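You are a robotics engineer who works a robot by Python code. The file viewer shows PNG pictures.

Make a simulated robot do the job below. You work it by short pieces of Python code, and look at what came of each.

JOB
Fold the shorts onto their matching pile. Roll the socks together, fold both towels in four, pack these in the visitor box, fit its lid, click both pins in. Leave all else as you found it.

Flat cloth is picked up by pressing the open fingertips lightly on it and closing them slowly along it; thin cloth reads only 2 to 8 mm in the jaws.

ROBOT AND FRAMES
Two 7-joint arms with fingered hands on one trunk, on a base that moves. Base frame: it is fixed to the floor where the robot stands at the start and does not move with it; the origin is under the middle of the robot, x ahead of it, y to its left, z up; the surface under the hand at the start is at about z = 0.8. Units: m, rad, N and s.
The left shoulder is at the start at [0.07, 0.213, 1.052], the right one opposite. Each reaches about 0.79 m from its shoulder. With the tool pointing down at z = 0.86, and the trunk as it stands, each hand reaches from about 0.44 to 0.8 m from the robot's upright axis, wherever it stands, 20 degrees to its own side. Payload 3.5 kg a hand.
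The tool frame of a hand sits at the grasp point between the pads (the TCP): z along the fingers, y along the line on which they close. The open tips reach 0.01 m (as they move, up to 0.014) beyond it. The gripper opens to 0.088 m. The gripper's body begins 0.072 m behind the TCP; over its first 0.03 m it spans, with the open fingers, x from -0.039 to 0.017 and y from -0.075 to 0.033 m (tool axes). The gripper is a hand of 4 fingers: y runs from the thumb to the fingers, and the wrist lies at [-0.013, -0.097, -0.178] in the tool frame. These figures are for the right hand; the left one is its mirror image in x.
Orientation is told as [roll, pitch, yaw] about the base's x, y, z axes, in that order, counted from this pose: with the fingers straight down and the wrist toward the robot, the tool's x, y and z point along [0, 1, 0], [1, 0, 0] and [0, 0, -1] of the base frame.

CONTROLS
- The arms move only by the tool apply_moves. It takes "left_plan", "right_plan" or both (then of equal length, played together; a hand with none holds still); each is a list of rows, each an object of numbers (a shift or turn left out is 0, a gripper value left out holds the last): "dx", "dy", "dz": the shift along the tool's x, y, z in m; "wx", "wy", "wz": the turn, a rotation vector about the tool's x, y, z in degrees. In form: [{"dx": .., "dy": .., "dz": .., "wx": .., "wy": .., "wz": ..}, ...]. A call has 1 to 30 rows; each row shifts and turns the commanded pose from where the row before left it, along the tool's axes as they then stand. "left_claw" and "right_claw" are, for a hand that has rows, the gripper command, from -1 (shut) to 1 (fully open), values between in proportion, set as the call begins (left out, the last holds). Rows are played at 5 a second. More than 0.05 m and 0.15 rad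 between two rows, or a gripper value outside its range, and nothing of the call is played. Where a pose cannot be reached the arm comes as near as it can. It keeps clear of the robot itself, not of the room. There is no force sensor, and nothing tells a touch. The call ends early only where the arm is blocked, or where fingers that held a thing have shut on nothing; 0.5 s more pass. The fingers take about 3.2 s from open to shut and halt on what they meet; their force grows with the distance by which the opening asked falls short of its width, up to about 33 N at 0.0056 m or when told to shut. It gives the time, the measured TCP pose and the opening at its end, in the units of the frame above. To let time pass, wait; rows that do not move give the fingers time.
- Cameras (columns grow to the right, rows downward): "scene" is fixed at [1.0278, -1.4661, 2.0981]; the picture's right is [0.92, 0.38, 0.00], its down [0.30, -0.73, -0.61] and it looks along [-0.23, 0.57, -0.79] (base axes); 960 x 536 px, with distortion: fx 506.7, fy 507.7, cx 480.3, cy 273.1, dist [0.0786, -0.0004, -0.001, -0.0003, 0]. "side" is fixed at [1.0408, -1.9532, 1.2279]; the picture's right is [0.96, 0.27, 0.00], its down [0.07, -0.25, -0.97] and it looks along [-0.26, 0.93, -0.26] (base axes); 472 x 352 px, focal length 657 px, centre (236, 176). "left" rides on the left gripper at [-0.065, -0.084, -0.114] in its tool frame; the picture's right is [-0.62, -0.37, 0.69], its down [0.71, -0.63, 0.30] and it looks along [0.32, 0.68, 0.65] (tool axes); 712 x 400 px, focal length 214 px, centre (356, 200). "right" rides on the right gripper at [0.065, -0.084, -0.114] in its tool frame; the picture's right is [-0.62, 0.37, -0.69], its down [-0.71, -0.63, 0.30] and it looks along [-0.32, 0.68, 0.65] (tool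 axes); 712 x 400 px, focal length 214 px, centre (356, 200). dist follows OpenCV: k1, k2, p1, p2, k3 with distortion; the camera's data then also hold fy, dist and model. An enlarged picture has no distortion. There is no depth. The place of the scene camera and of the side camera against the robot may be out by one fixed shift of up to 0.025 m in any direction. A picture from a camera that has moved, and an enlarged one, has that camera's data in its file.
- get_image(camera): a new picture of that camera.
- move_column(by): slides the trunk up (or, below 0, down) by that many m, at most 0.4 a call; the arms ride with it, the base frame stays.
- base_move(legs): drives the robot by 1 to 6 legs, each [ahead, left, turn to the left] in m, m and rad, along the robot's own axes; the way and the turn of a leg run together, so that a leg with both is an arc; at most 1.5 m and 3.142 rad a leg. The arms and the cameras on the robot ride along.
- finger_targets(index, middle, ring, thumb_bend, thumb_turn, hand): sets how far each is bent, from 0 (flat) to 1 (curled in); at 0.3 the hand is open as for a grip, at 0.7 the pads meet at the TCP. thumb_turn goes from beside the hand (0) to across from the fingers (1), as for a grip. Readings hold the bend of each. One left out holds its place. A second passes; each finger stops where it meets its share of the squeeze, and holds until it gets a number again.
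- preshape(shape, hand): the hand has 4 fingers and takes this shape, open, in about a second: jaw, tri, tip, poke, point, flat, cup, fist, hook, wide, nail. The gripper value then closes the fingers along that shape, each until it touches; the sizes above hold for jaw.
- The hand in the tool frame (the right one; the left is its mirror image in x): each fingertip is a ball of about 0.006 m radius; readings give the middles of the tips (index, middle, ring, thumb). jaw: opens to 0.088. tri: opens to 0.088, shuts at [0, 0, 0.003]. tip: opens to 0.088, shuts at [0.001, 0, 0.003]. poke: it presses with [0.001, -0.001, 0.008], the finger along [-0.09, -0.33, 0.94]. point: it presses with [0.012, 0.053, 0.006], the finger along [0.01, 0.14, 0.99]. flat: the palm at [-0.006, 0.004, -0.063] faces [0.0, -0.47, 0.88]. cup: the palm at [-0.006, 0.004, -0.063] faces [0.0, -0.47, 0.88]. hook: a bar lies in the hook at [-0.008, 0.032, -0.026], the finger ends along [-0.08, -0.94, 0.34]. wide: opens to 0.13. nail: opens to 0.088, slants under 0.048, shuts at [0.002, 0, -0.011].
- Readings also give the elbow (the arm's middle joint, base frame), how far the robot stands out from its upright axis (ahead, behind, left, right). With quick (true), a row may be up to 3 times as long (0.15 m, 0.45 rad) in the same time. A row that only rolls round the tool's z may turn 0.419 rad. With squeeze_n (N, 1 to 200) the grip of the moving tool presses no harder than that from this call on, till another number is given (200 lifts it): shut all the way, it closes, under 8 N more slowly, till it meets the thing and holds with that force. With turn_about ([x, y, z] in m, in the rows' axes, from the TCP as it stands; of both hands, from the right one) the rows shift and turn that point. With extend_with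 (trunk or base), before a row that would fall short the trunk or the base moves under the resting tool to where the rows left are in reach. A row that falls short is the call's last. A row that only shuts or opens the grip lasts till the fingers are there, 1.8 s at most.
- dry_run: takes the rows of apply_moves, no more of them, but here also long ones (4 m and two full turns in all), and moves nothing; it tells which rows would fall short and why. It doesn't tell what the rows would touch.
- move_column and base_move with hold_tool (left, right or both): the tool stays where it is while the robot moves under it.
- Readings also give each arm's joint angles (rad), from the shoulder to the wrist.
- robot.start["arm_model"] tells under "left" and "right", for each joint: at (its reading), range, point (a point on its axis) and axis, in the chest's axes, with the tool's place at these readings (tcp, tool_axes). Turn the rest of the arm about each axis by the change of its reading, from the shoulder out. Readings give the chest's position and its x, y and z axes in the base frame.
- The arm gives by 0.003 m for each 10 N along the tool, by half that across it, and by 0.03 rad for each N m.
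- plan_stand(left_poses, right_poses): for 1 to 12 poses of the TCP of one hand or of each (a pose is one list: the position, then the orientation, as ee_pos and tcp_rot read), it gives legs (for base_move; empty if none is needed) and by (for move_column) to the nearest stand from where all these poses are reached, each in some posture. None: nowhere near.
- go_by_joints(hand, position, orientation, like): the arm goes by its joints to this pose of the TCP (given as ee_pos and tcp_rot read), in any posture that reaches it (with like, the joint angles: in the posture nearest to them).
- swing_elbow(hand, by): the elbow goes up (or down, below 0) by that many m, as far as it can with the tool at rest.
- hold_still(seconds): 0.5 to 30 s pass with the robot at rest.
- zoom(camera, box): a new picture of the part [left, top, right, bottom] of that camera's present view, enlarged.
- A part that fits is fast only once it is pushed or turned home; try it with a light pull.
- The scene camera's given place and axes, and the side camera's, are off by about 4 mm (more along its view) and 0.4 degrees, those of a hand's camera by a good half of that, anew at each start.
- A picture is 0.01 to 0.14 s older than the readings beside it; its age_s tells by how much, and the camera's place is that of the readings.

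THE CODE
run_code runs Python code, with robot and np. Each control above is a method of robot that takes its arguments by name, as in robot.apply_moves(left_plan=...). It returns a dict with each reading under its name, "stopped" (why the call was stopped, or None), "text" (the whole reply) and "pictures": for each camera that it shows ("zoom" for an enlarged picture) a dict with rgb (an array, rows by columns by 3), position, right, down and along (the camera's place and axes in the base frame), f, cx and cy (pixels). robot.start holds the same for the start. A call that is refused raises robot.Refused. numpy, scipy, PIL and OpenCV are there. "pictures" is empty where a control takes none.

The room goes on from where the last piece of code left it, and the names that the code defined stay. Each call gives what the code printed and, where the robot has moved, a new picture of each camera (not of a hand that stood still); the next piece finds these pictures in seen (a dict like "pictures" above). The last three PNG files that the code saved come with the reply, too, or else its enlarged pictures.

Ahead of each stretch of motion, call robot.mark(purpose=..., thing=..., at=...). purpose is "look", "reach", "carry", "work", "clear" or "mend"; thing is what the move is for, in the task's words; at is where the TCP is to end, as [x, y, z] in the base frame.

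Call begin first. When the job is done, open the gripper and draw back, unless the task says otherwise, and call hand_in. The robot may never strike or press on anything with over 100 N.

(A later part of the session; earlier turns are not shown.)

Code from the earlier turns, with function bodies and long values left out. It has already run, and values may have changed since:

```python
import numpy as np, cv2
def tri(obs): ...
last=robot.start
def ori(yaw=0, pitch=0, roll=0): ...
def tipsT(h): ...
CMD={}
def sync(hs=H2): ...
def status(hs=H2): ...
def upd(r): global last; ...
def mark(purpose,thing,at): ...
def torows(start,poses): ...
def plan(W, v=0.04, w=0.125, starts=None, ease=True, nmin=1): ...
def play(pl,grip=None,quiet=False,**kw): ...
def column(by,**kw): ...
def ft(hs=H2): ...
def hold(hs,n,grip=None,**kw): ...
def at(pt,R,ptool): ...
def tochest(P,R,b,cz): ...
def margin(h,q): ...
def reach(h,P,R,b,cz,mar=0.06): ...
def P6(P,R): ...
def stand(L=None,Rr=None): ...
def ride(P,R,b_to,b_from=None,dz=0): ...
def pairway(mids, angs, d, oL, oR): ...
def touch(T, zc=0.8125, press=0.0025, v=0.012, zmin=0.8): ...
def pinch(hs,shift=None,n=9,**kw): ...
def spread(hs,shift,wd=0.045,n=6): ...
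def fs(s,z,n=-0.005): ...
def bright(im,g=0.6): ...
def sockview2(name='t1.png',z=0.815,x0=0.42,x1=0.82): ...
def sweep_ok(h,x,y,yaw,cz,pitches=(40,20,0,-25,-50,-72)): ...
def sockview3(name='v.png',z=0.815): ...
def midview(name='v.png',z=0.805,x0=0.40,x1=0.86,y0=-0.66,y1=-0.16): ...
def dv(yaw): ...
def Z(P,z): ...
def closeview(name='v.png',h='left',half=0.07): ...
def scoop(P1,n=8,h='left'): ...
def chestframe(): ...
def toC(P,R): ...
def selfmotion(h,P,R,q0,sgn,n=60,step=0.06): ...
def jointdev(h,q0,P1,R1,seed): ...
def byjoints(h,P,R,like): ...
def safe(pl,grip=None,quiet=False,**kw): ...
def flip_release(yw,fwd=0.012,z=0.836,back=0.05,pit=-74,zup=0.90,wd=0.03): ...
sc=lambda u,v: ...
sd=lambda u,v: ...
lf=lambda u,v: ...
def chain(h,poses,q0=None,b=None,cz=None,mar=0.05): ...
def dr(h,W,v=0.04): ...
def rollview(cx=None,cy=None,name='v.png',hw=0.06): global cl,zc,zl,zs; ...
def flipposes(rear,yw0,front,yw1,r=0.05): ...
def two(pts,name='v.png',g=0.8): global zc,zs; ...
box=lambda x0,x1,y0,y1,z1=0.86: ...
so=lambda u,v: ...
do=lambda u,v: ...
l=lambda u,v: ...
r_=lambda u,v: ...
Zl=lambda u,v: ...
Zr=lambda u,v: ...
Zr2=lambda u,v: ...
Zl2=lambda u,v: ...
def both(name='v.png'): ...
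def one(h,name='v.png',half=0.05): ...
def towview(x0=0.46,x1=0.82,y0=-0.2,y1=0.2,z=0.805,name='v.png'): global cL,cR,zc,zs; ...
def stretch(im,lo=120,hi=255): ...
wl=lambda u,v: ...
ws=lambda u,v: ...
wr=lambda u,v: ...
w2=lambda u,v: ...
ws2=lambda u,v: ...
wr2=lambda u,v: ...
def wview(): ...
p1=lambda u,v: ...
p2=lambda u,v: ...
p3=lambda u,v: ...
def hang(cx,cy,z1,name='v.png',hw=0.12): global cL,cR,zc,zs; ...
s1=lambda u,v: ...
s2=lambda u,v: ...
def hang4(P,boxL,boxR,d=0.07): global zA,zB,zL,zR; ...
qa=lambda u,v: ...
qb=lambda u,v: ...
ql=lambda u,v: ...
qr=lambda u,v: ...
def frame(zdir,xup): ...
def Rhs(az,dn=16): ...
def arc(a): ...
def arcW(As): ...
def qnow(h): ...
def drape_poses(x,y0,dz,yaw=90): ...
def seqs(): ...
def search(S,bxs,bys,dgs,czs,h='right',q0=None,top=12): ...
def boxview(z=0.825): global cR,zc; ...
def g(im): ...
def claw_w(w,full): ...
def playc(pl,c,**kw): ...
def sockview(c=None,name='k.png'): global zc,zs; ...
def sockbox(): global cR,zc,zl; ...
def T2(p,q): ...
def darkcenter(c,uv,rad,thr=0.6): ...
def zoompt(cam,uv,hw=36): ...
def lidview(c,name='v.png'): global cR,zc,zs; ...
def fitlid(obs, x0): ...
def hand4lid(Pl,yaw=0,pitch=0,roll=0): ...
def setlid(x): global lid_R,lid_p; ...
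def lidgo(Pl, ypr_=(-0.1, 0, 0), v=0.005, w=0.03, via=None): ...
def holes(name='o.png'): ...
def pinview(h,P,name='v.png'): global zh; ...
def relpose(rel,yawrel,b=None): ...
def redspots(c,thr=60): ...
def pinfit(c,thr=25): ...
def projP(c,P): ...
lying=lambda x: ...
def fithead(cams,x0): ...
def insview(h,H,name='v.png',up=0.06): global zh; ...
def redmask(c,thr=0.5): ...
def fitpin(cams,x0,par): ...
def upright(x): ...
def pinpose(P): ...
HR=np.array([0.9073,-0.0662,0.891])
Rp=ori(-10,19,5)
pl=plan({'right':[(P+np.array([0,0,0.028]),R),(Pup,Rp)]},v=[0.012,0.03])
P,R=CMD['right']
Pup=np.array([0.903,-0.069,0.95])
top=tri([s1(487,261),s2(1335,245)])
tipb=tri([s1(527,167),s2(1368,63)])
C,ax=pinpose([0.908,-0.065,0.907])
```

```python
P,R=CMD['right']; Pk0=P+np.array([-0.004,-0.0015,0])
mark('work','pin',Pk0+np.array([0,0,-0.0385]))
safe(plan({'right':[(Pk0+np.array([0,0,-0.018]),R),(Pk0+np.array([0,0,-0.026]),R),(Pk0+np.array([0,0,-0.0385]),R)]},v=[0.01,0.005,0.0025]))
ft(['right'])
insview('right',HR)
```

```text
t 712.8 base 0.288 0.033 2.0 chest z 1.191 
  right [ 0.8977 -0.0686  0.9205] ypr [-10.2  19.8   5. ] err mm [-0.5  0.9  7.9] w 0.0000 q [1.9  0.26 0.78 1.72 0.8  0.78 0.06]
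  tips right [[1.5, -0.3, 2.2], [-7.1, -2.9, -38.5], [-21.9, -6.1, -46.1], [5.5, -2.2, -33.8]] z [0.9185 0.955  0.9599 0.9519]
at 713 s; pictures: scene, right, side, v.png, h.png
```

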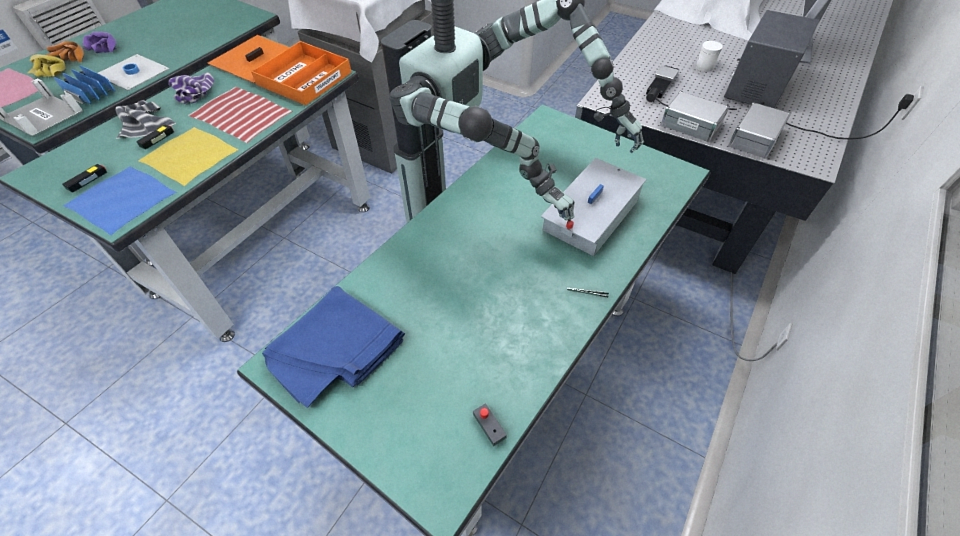

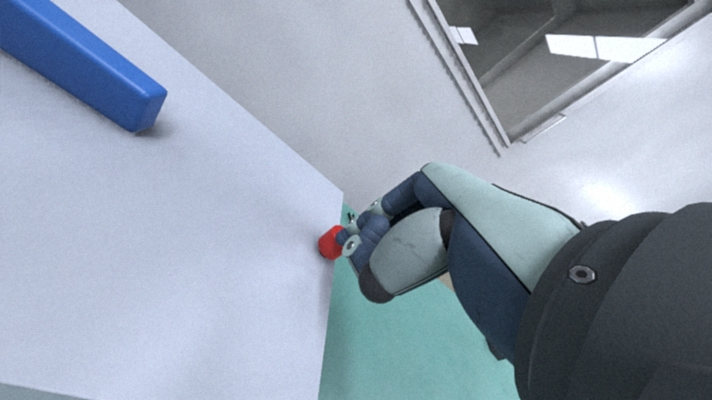

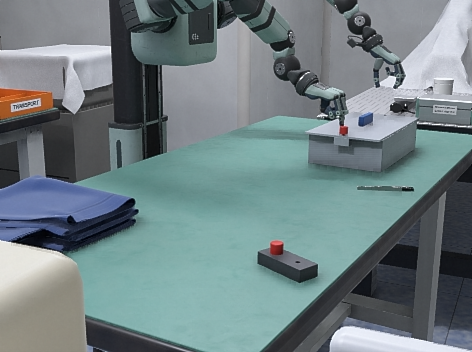

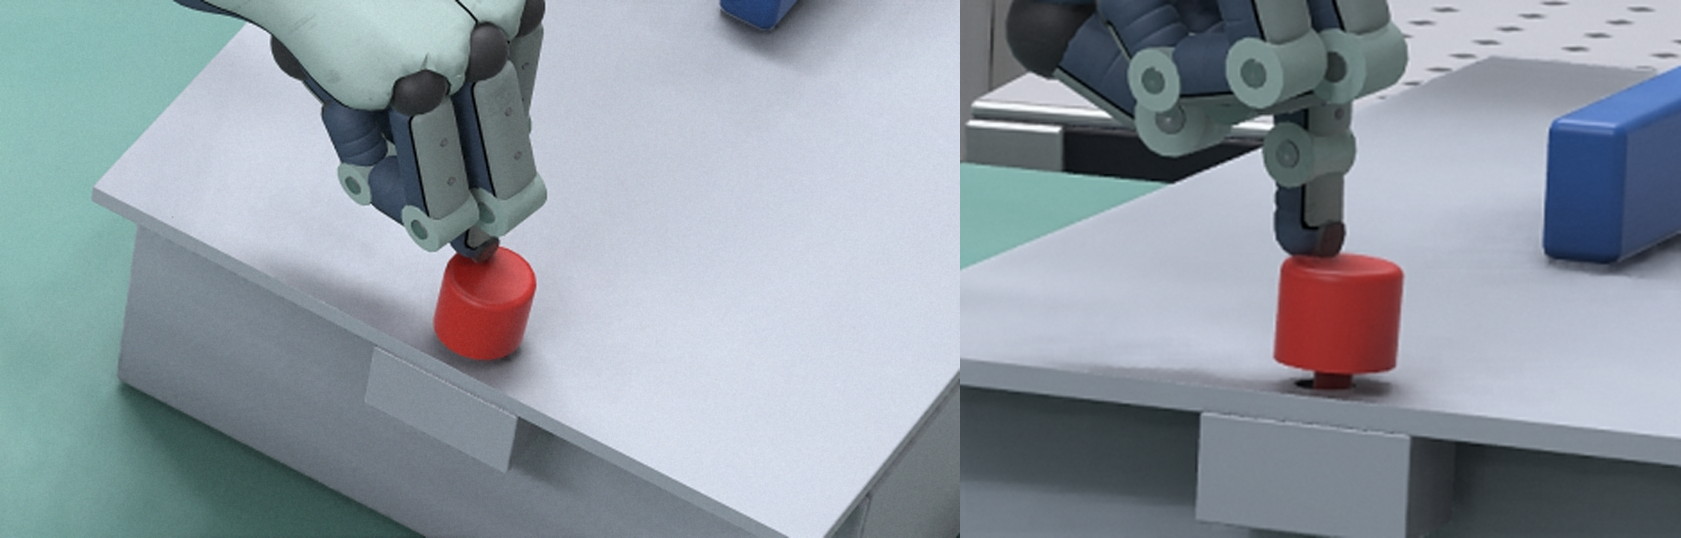

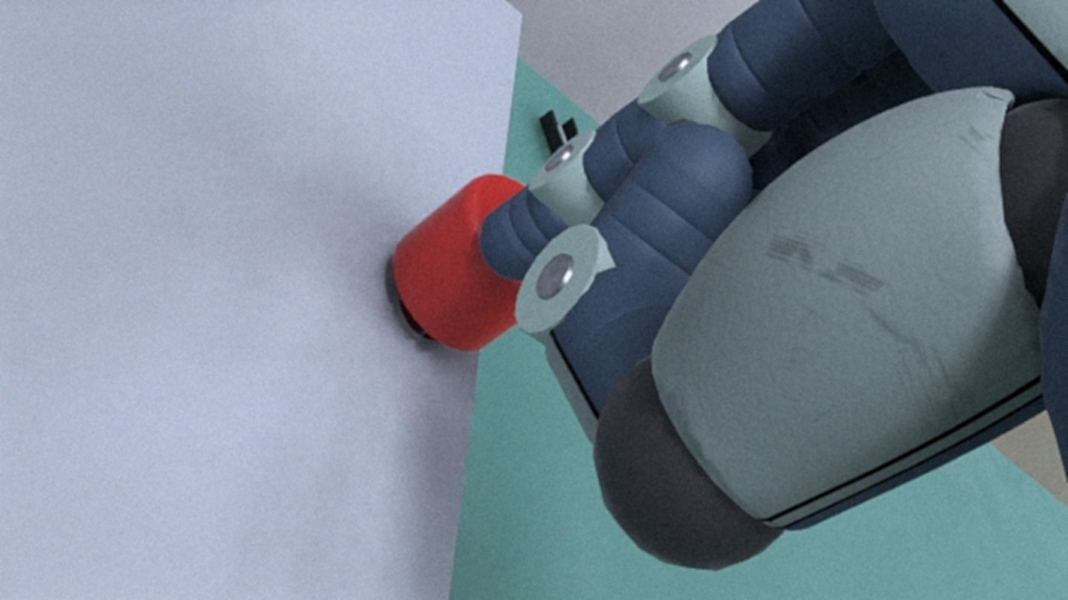

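```python
tipb=tri([s1(476,240),s2(1309,228)])[0]; print(tipb,tipsT('right')[0])
C,ax=pinpose([0.908,-0.065,0.904]); print(C,ax,'top',C-0.009*ax)
```

```text
[ 0.90226896 -0.06325155  0.91866057] [ 0.89840245 -0.06699648  0.91845866]
fit [ 0.9096 -0.0666  0.9045 -0.9986 -1.1495] median mm 0.25
[ 0.90959446 -0.06661012  0.90450721] [-0.01742527 -0.0200579  -0.99964696] top [ 0.90975129 -0.0664296   0.91350403]
at 713 s; pictures: f.png
```

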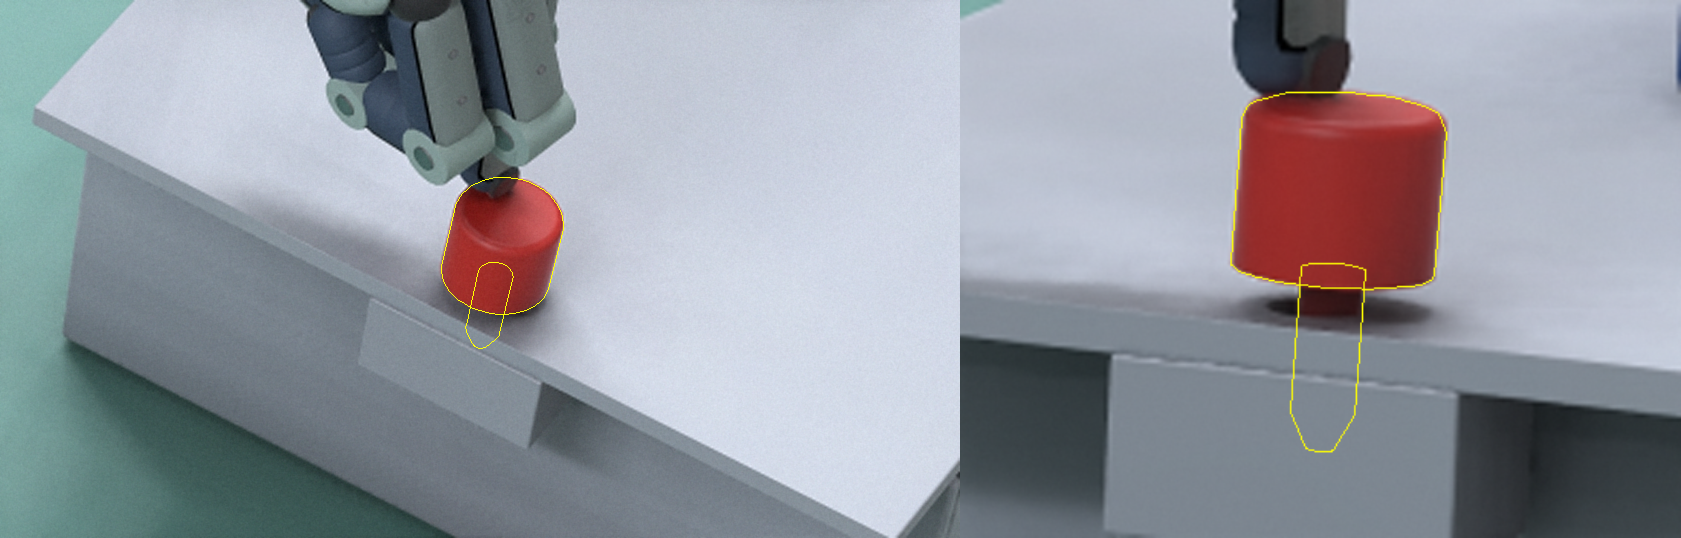

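```python
P,R=CMD['right']
Pa=np.array([P[0],P[1],0.9265]); Pb=np.array([P[0]+0.0058,P[1]-0.002,0.9275])
mark('work','pin',Pb)
safe(plan({'right':[(Pa,R),(Pb,R)]},v=[0.007,0.004]))
ft(['right'])
C,ax=pinpose([0.908,-0.065,0.905]); print(C,ax,'top',C-0.009*ax)
insview('right',HR)
```

```text
t 714.3 base 0.288 0.033 2.0 chest z 1.190 
  right [ 0.9041 -0.071   0.9274] ypr [-10.   19.2   4.8] err mm [ 0.1  0.5 -0.1] w 0.0000 q [1.92 0.27 0.78 1.72 0.8  0.75 0.04]
  tips right [[1.6, -0.2, 2.5], [-7.1, -2.9, -38.5], [-21.9, -6.1, -46.1], [5.5, -2.2, -33.8]] z [0.9251 0.9621 0.967  0.9589]
fit [ 0.9089 -0.0667  0.9012 -1.5978  1.7286] median mm 0.24
[ 0.90891511 -0.06666825  0.90124651] [-0.02787015  0.0301536  -0.99915665] top [ 0.90916595 -0.06693964  0.91023891]
at 714 s; pictures: scene, right, side, f.png, v.png, h.png
```

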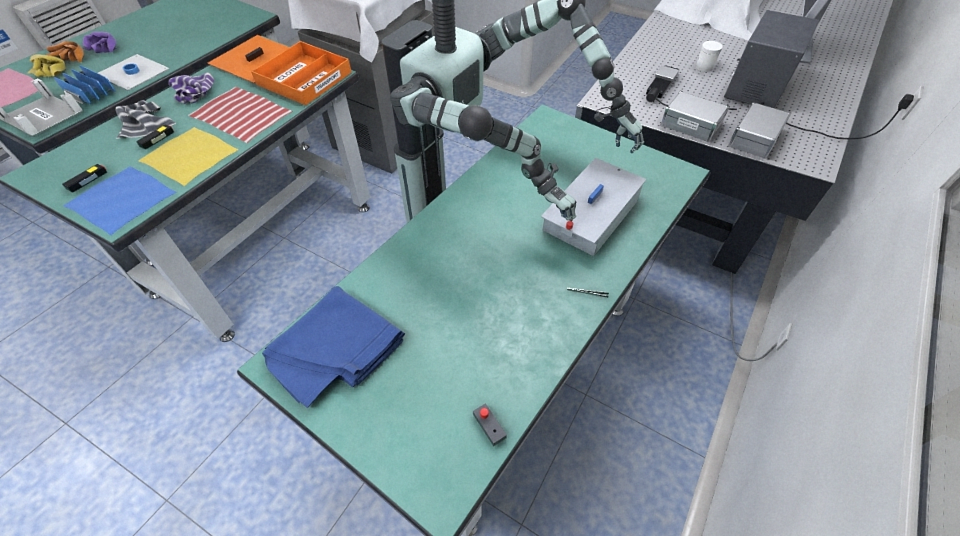

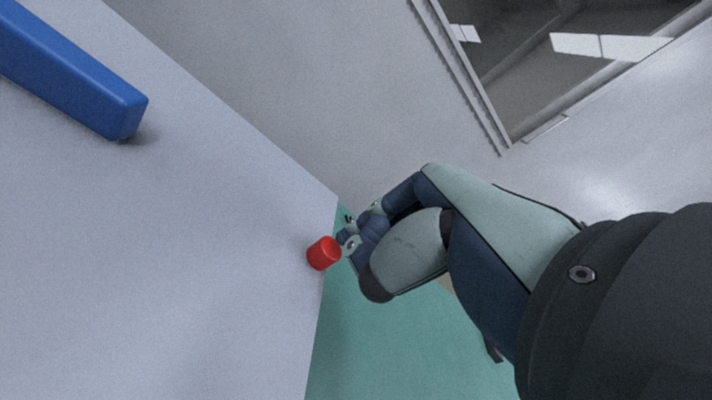

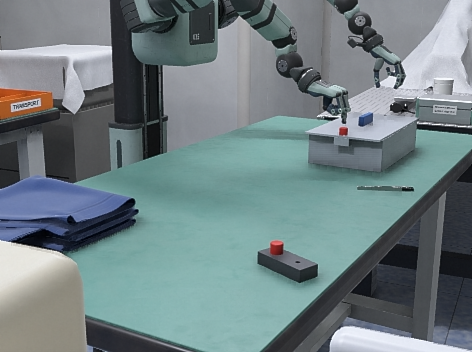

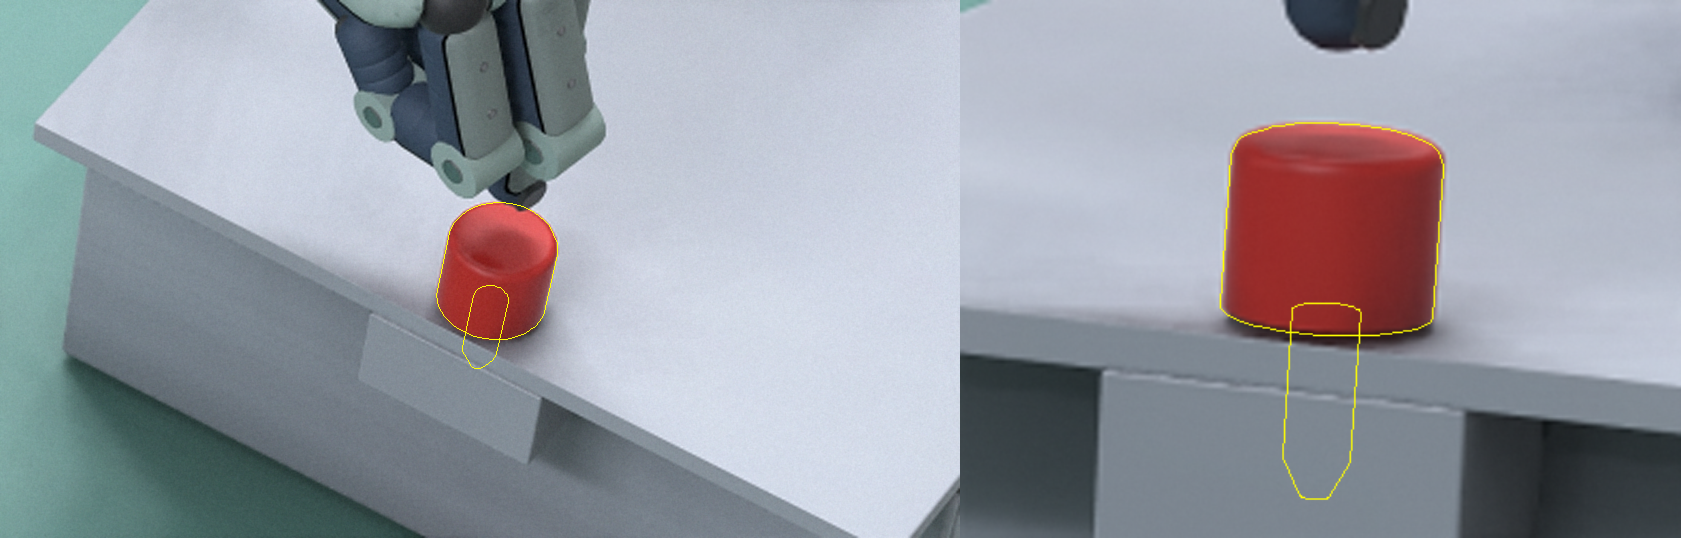

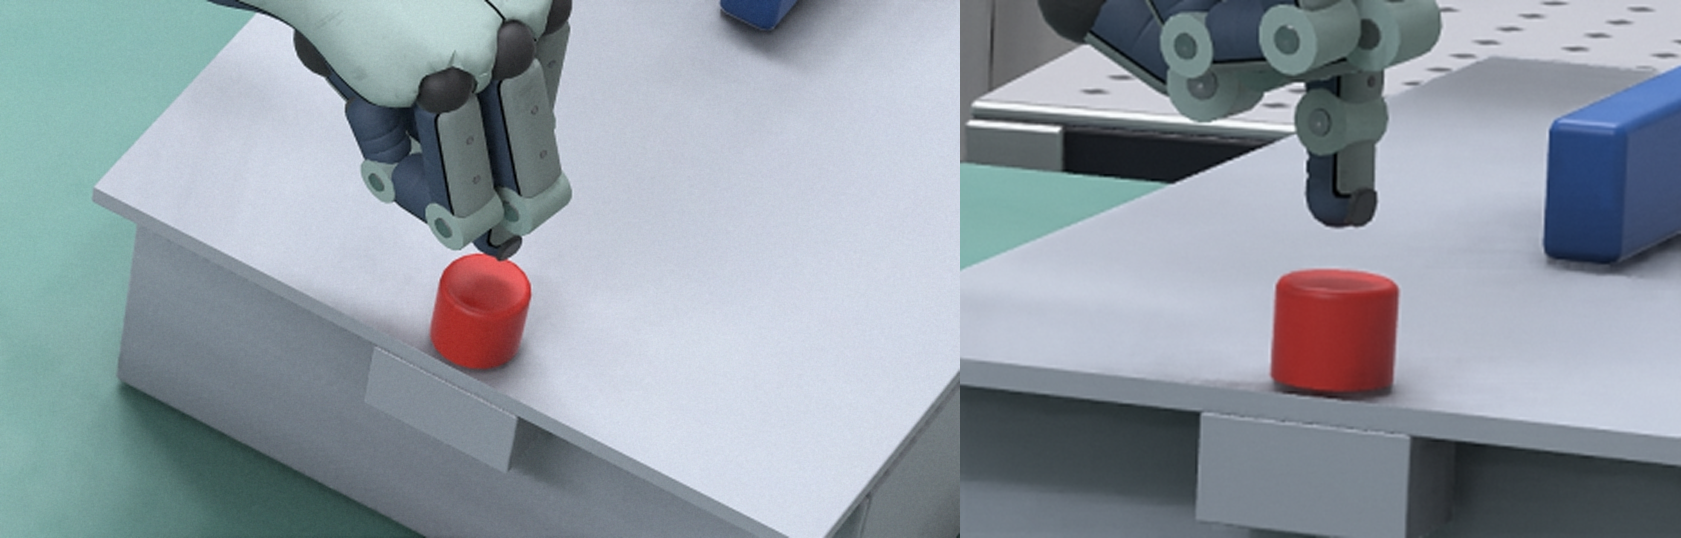

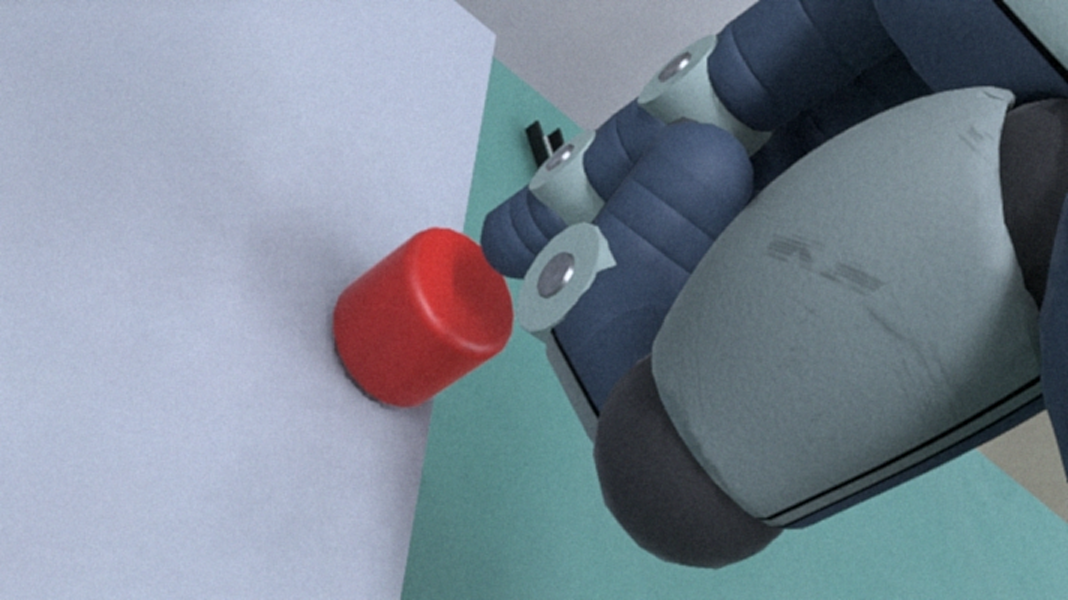

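```python
P,R=CMD['right']
Pa=np.array([P[0],P[1],0.9125])
mark('work','pin',Pa)
safe(plan({'right':[(Pa,R)]},v=0.004))
ft(['right'])
C,ax=pinpose([0.908,-0.066,0.901]); print(C,ax,'top',C-0.009*ax)
insview('right',HR)
```

```text
t 715.7 base 0.288 0.033 2.0 chest z 1.191 
  right [ 0.9043 -0.0707  0.9166] ypr [-10.   19.6   4.9] err mm [0.4 0.7 4.1] w 0.0000 q [1.88 0.27 0.78 1.7  0.78 0.78 0.02]
  tips right [[1.9, -1.6, 2.9], [-7.1, -2.9, -38.5], [-21.9, -6.1, -46.1], [5.5, -2.2, -33.8]] z [0.9135 0.9512 0.9561 0.948 ]
fit [ 0.9091 -0.0669  0.9012 -1.844   1.4747] median mm 0.31
[ 0.90909957 -0.0668891   0.90118128] [-0.03216797  0.02572298 -0.99915141] top [ 0.90938909 -0.06712061  0.91017364]
at 716 s; pictures: scene, right, side, f.png, v.png, h.png
```

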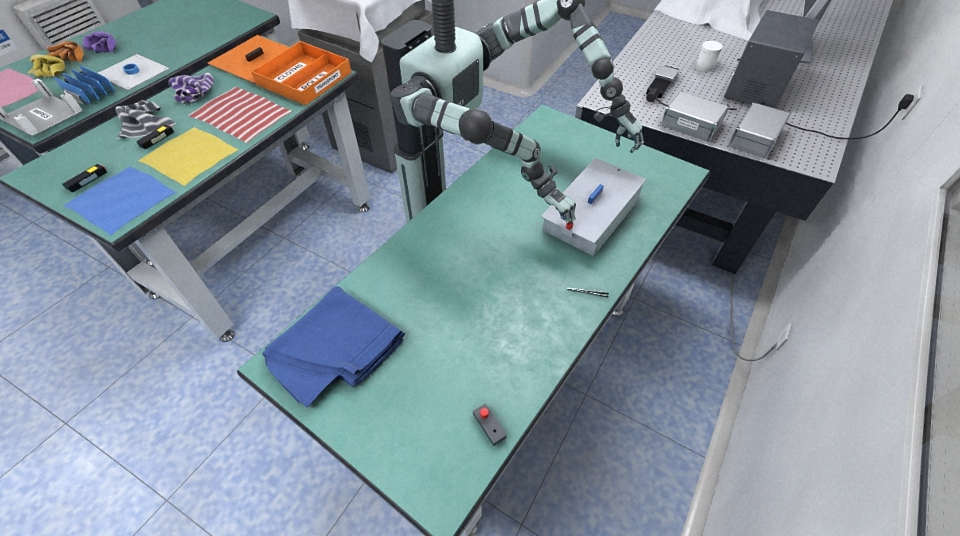

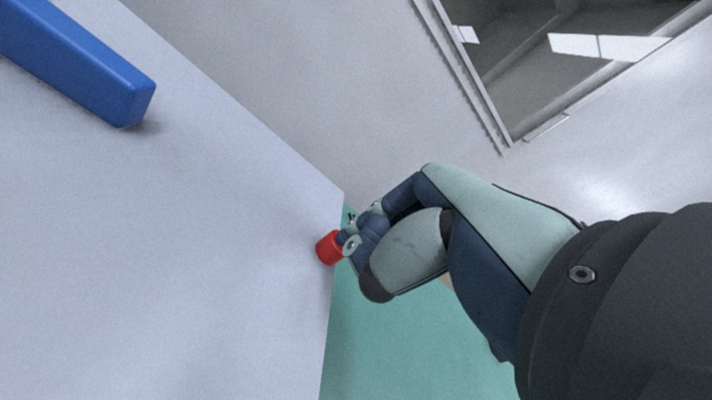

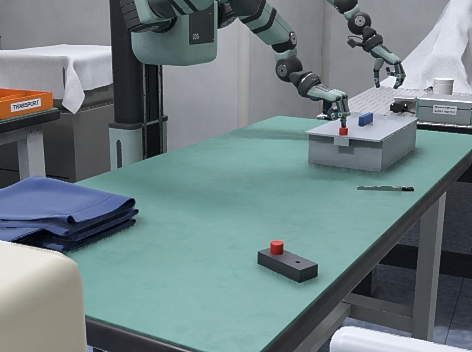

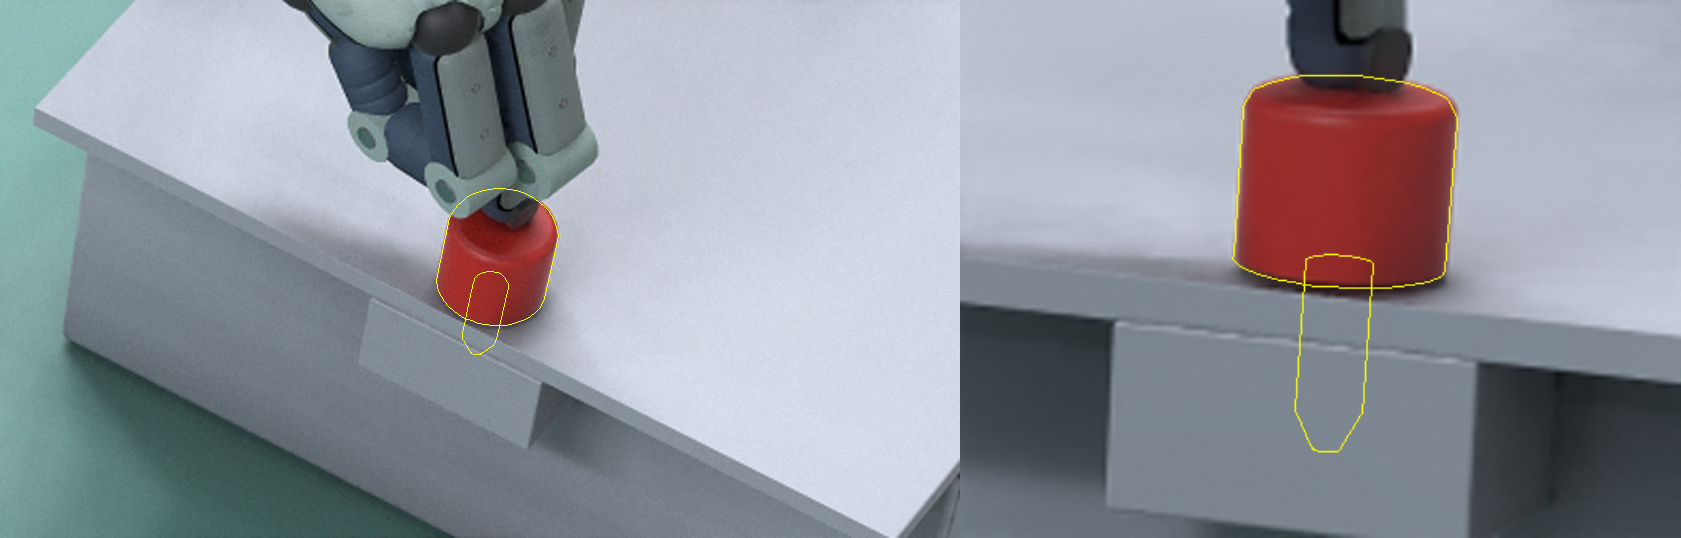

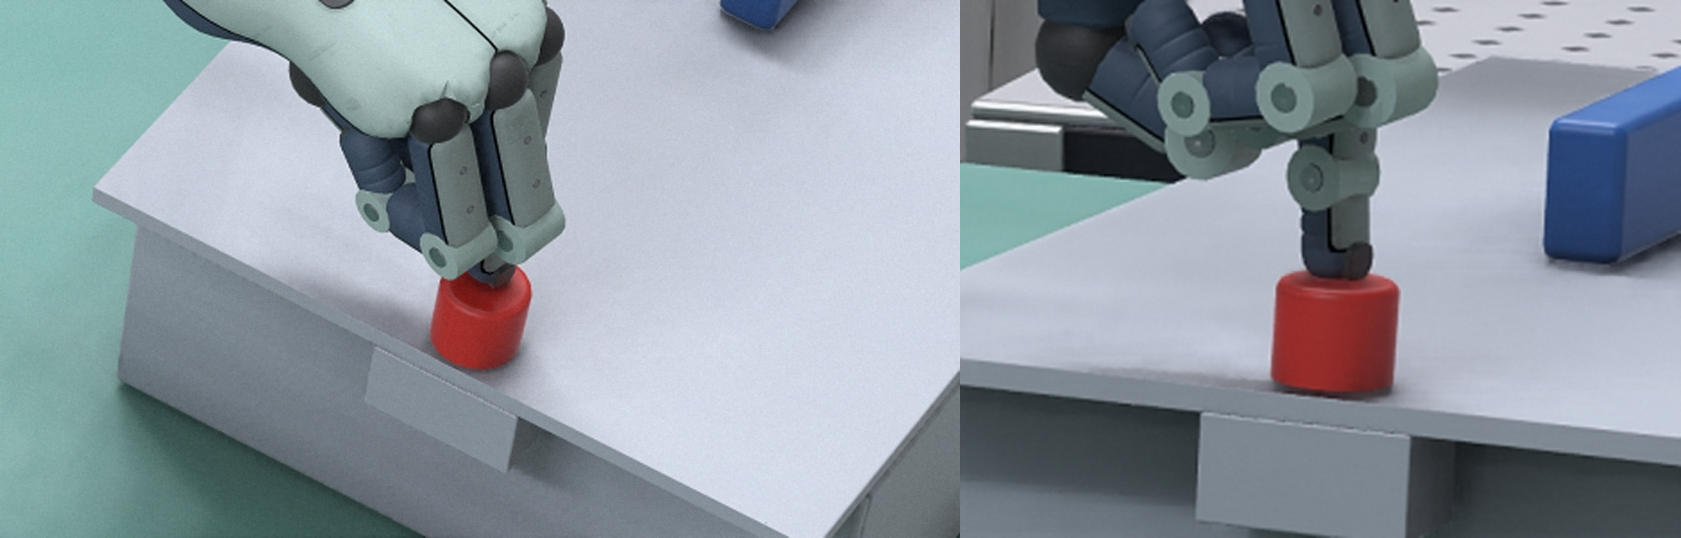

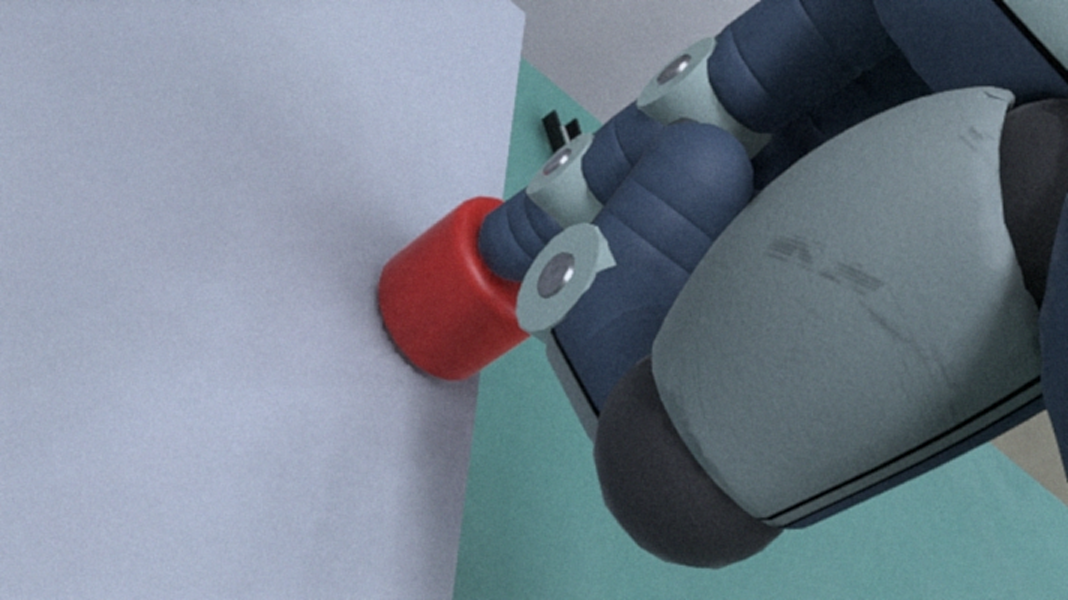

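```python
P,R=CMD['right']; Rv=ori(-10,0,0)
G=np.array([0.9055,-0.0712,0.905])
mark('reach','pin',G)
safe(plan({'right':[(Z(P,0.926),R),(Z(G,0.94),Rv)]},v=[0.008,0.01]),quiet=True)
upd(robot.preshape(shape='tip',hand='right')); sync(); status(['right']); ft(['right'])
pl=plan({'right':[(G,Rv)]},v=0.005,nmin=8)
safe(pl,grip={'right':0.036},squeeze_n=8); ft(['right'])
insview('right',HR)
```

```text
t 718.4 base 0.288 0.033 2.0 chest z 1.191 
  right [ 0.9051 -0.0706  0.9386] ypr [-9.8 -0.2  0.1] err mm [0. 0. 0.] w 0.0801 q [ 1.96  0.24  0.86  1.47  0.91  0.21 -0.13]
  tips right [[0.6, 46.9, 3.4], [-7.1, -2.9, -38.5], [-21.9, -6.1, -46.1], [-0.5, -47.5, 2.1]] z [0.9351 0.9771 0.9847 0.9366]
t 720.5 base 0.288 0.033 2.0 chest z 1.191 
  right [ 0.9064 -0.0712  0.9054] ypr [-10.3   0.1  -0.4] err mm [0.9 0.  0.4] w 0.0370 q [ 1.88  0.21  0.83  1.44  0.87  0.26 -0.12]
  tips right [[0.6, 24.0, 3.2], [-7.1, -2.9, -38.5], [-21.9, -6.1, -46.1], [0.0, -24.4, 2.1]] z [0.9022 0.9439 0.9516 0.9033]
at 721 s; pictures: scene, right, side, v.png, h.png
```

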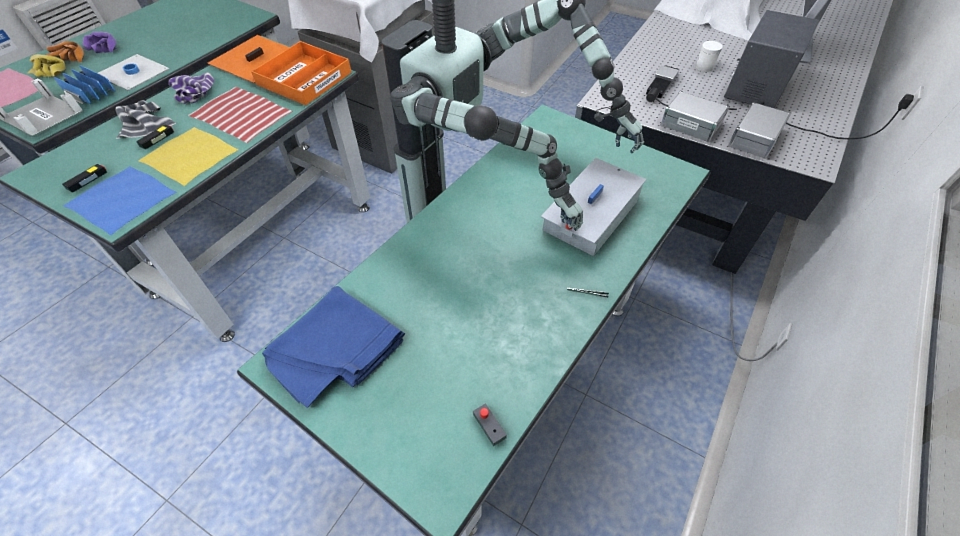

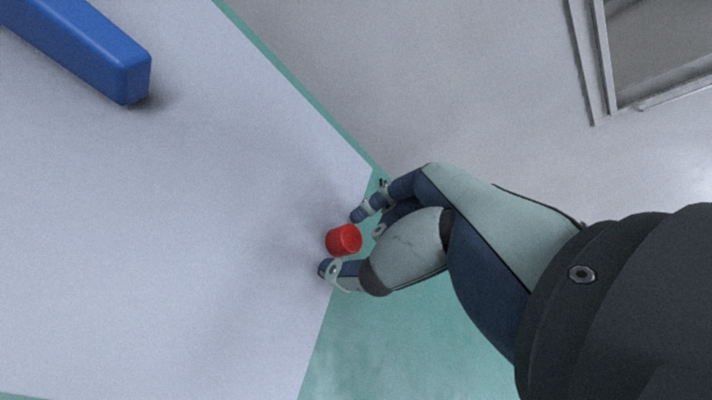

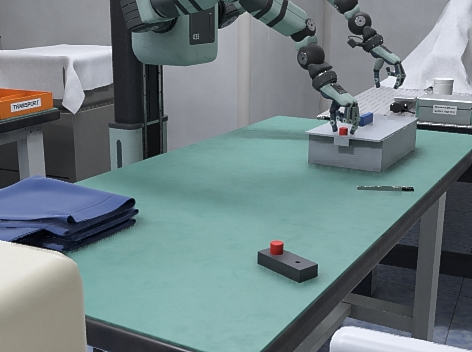

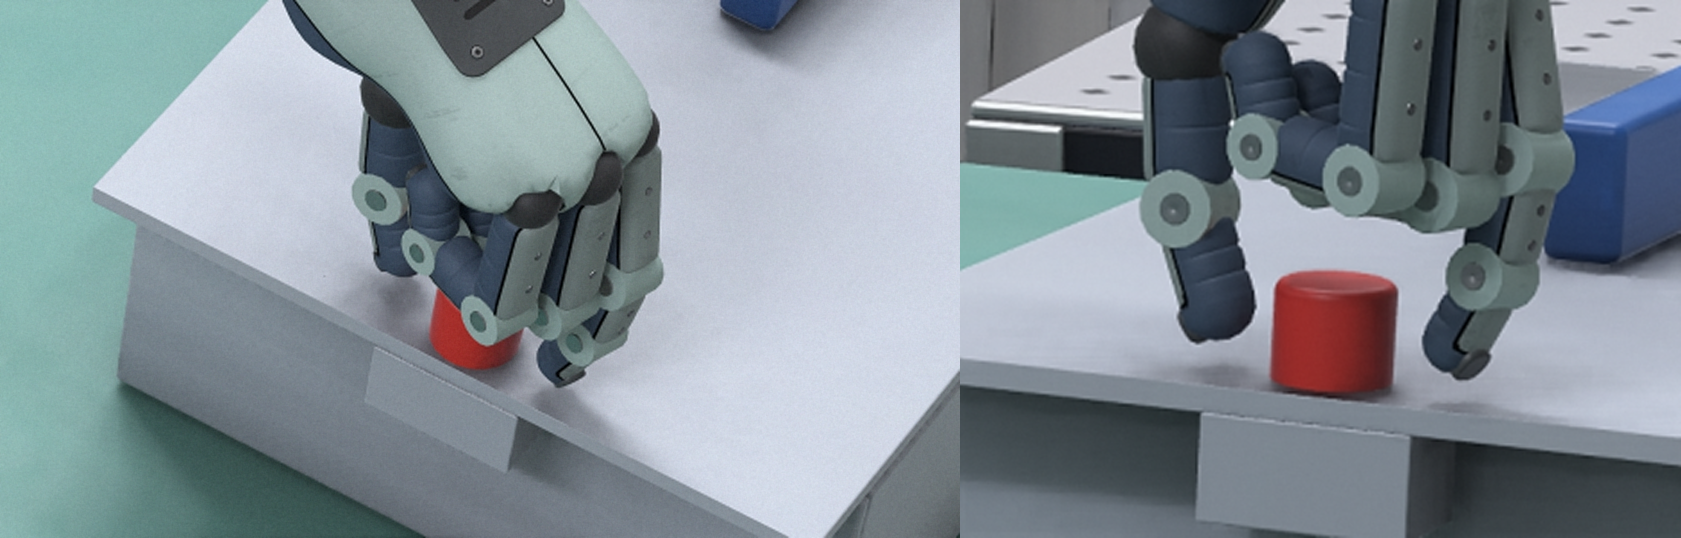

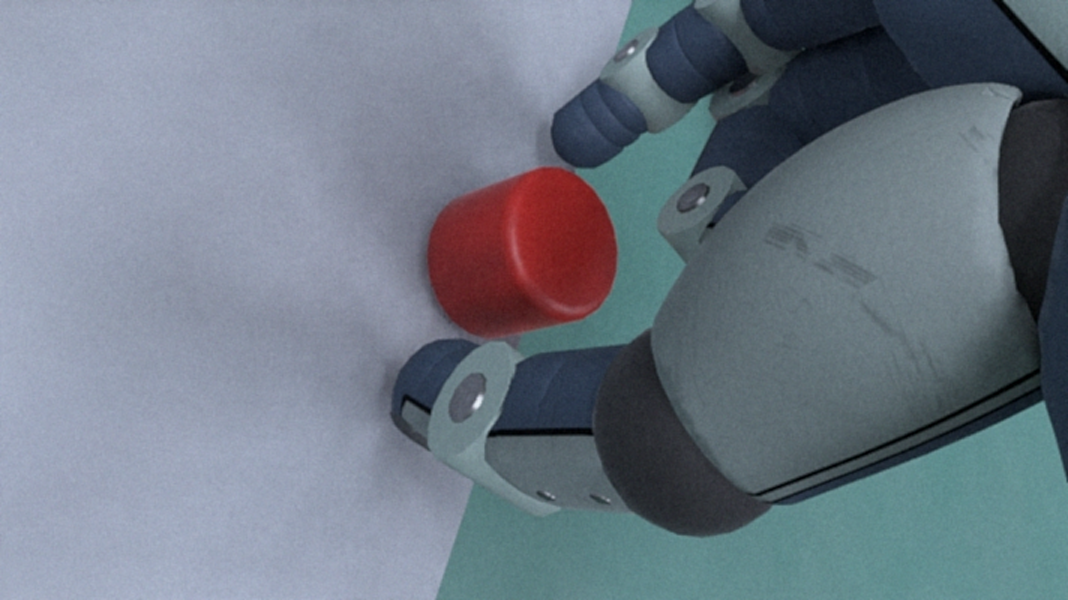

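```python
mark('work','pin',G+np.array([0,0,0.005]))
hold(['right'],2,grip={'right':0.0},squeeze_n=3)
for i in range(3):
    if last['right_grip_width']<0.0235: break
    hold(['right'],3,quiet=True); print(last['right_grip_width'])
ft(['right'])
play(plan({'right':[(G+np.array([0,0,0.005]),Rv)]},v=0.0017)); ft(['right'])
C,ax=pinpose([0.909,-0.0667,0.903]); print(C,ax,'top',C-0.009*ax)
insview('right',HR)
```

```text
t 722.8 base 0.288 0.033 2.0 chest z 1.191 
  right [ 0.9063 -0.071   0.9059] ypr [-10.3   0.1  -0.3] err mm [0.8 0.2 0.9] w 0.0148 q [ 1.88  0.21  0.83  1.44  0.87  0.26 -0.12]
  tips right [[0.1, 15.2, 3.7], [-6.7, -2.4, -43.9], [-20.6, -5.2, -51.1], [-0.1, -14.9, 3.7]] z [0.9022 0.9498 0.9571 0.9022]
t 723.7 base 0.288 0.033 2.0 chest z 1.191 
  right [ 0.9061 -0.0717  0.9082] ypr [-10.3  -0.   -0.4] err mm [ 0.6 -0.5 -1.8] w 0.0144 q [ 1.89  0.21  0.83  1.44  0.87  0.26 -0.12]
  tips right [[0.1, 15.2, 3.7], [-6.7, -2.4, -43.9], [-20.6, -5.2, -51.1], [0.1, -14.3, 3.3]] z [0.9045 0.9521 0.9594 0.9049]
fit [ 0.9087 -0.0674  0.9011 -0.7105  2.6389] median mm 0.3
[ 0.90874447 -0.06743655  0.90112429] [-0.0123873   0.04603791 -0.99886289] top [ 0.90885596 -0.06785089  0.91011406]
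at 724 s; pictures: scene, right, side, f.png, v.png, h.png
```

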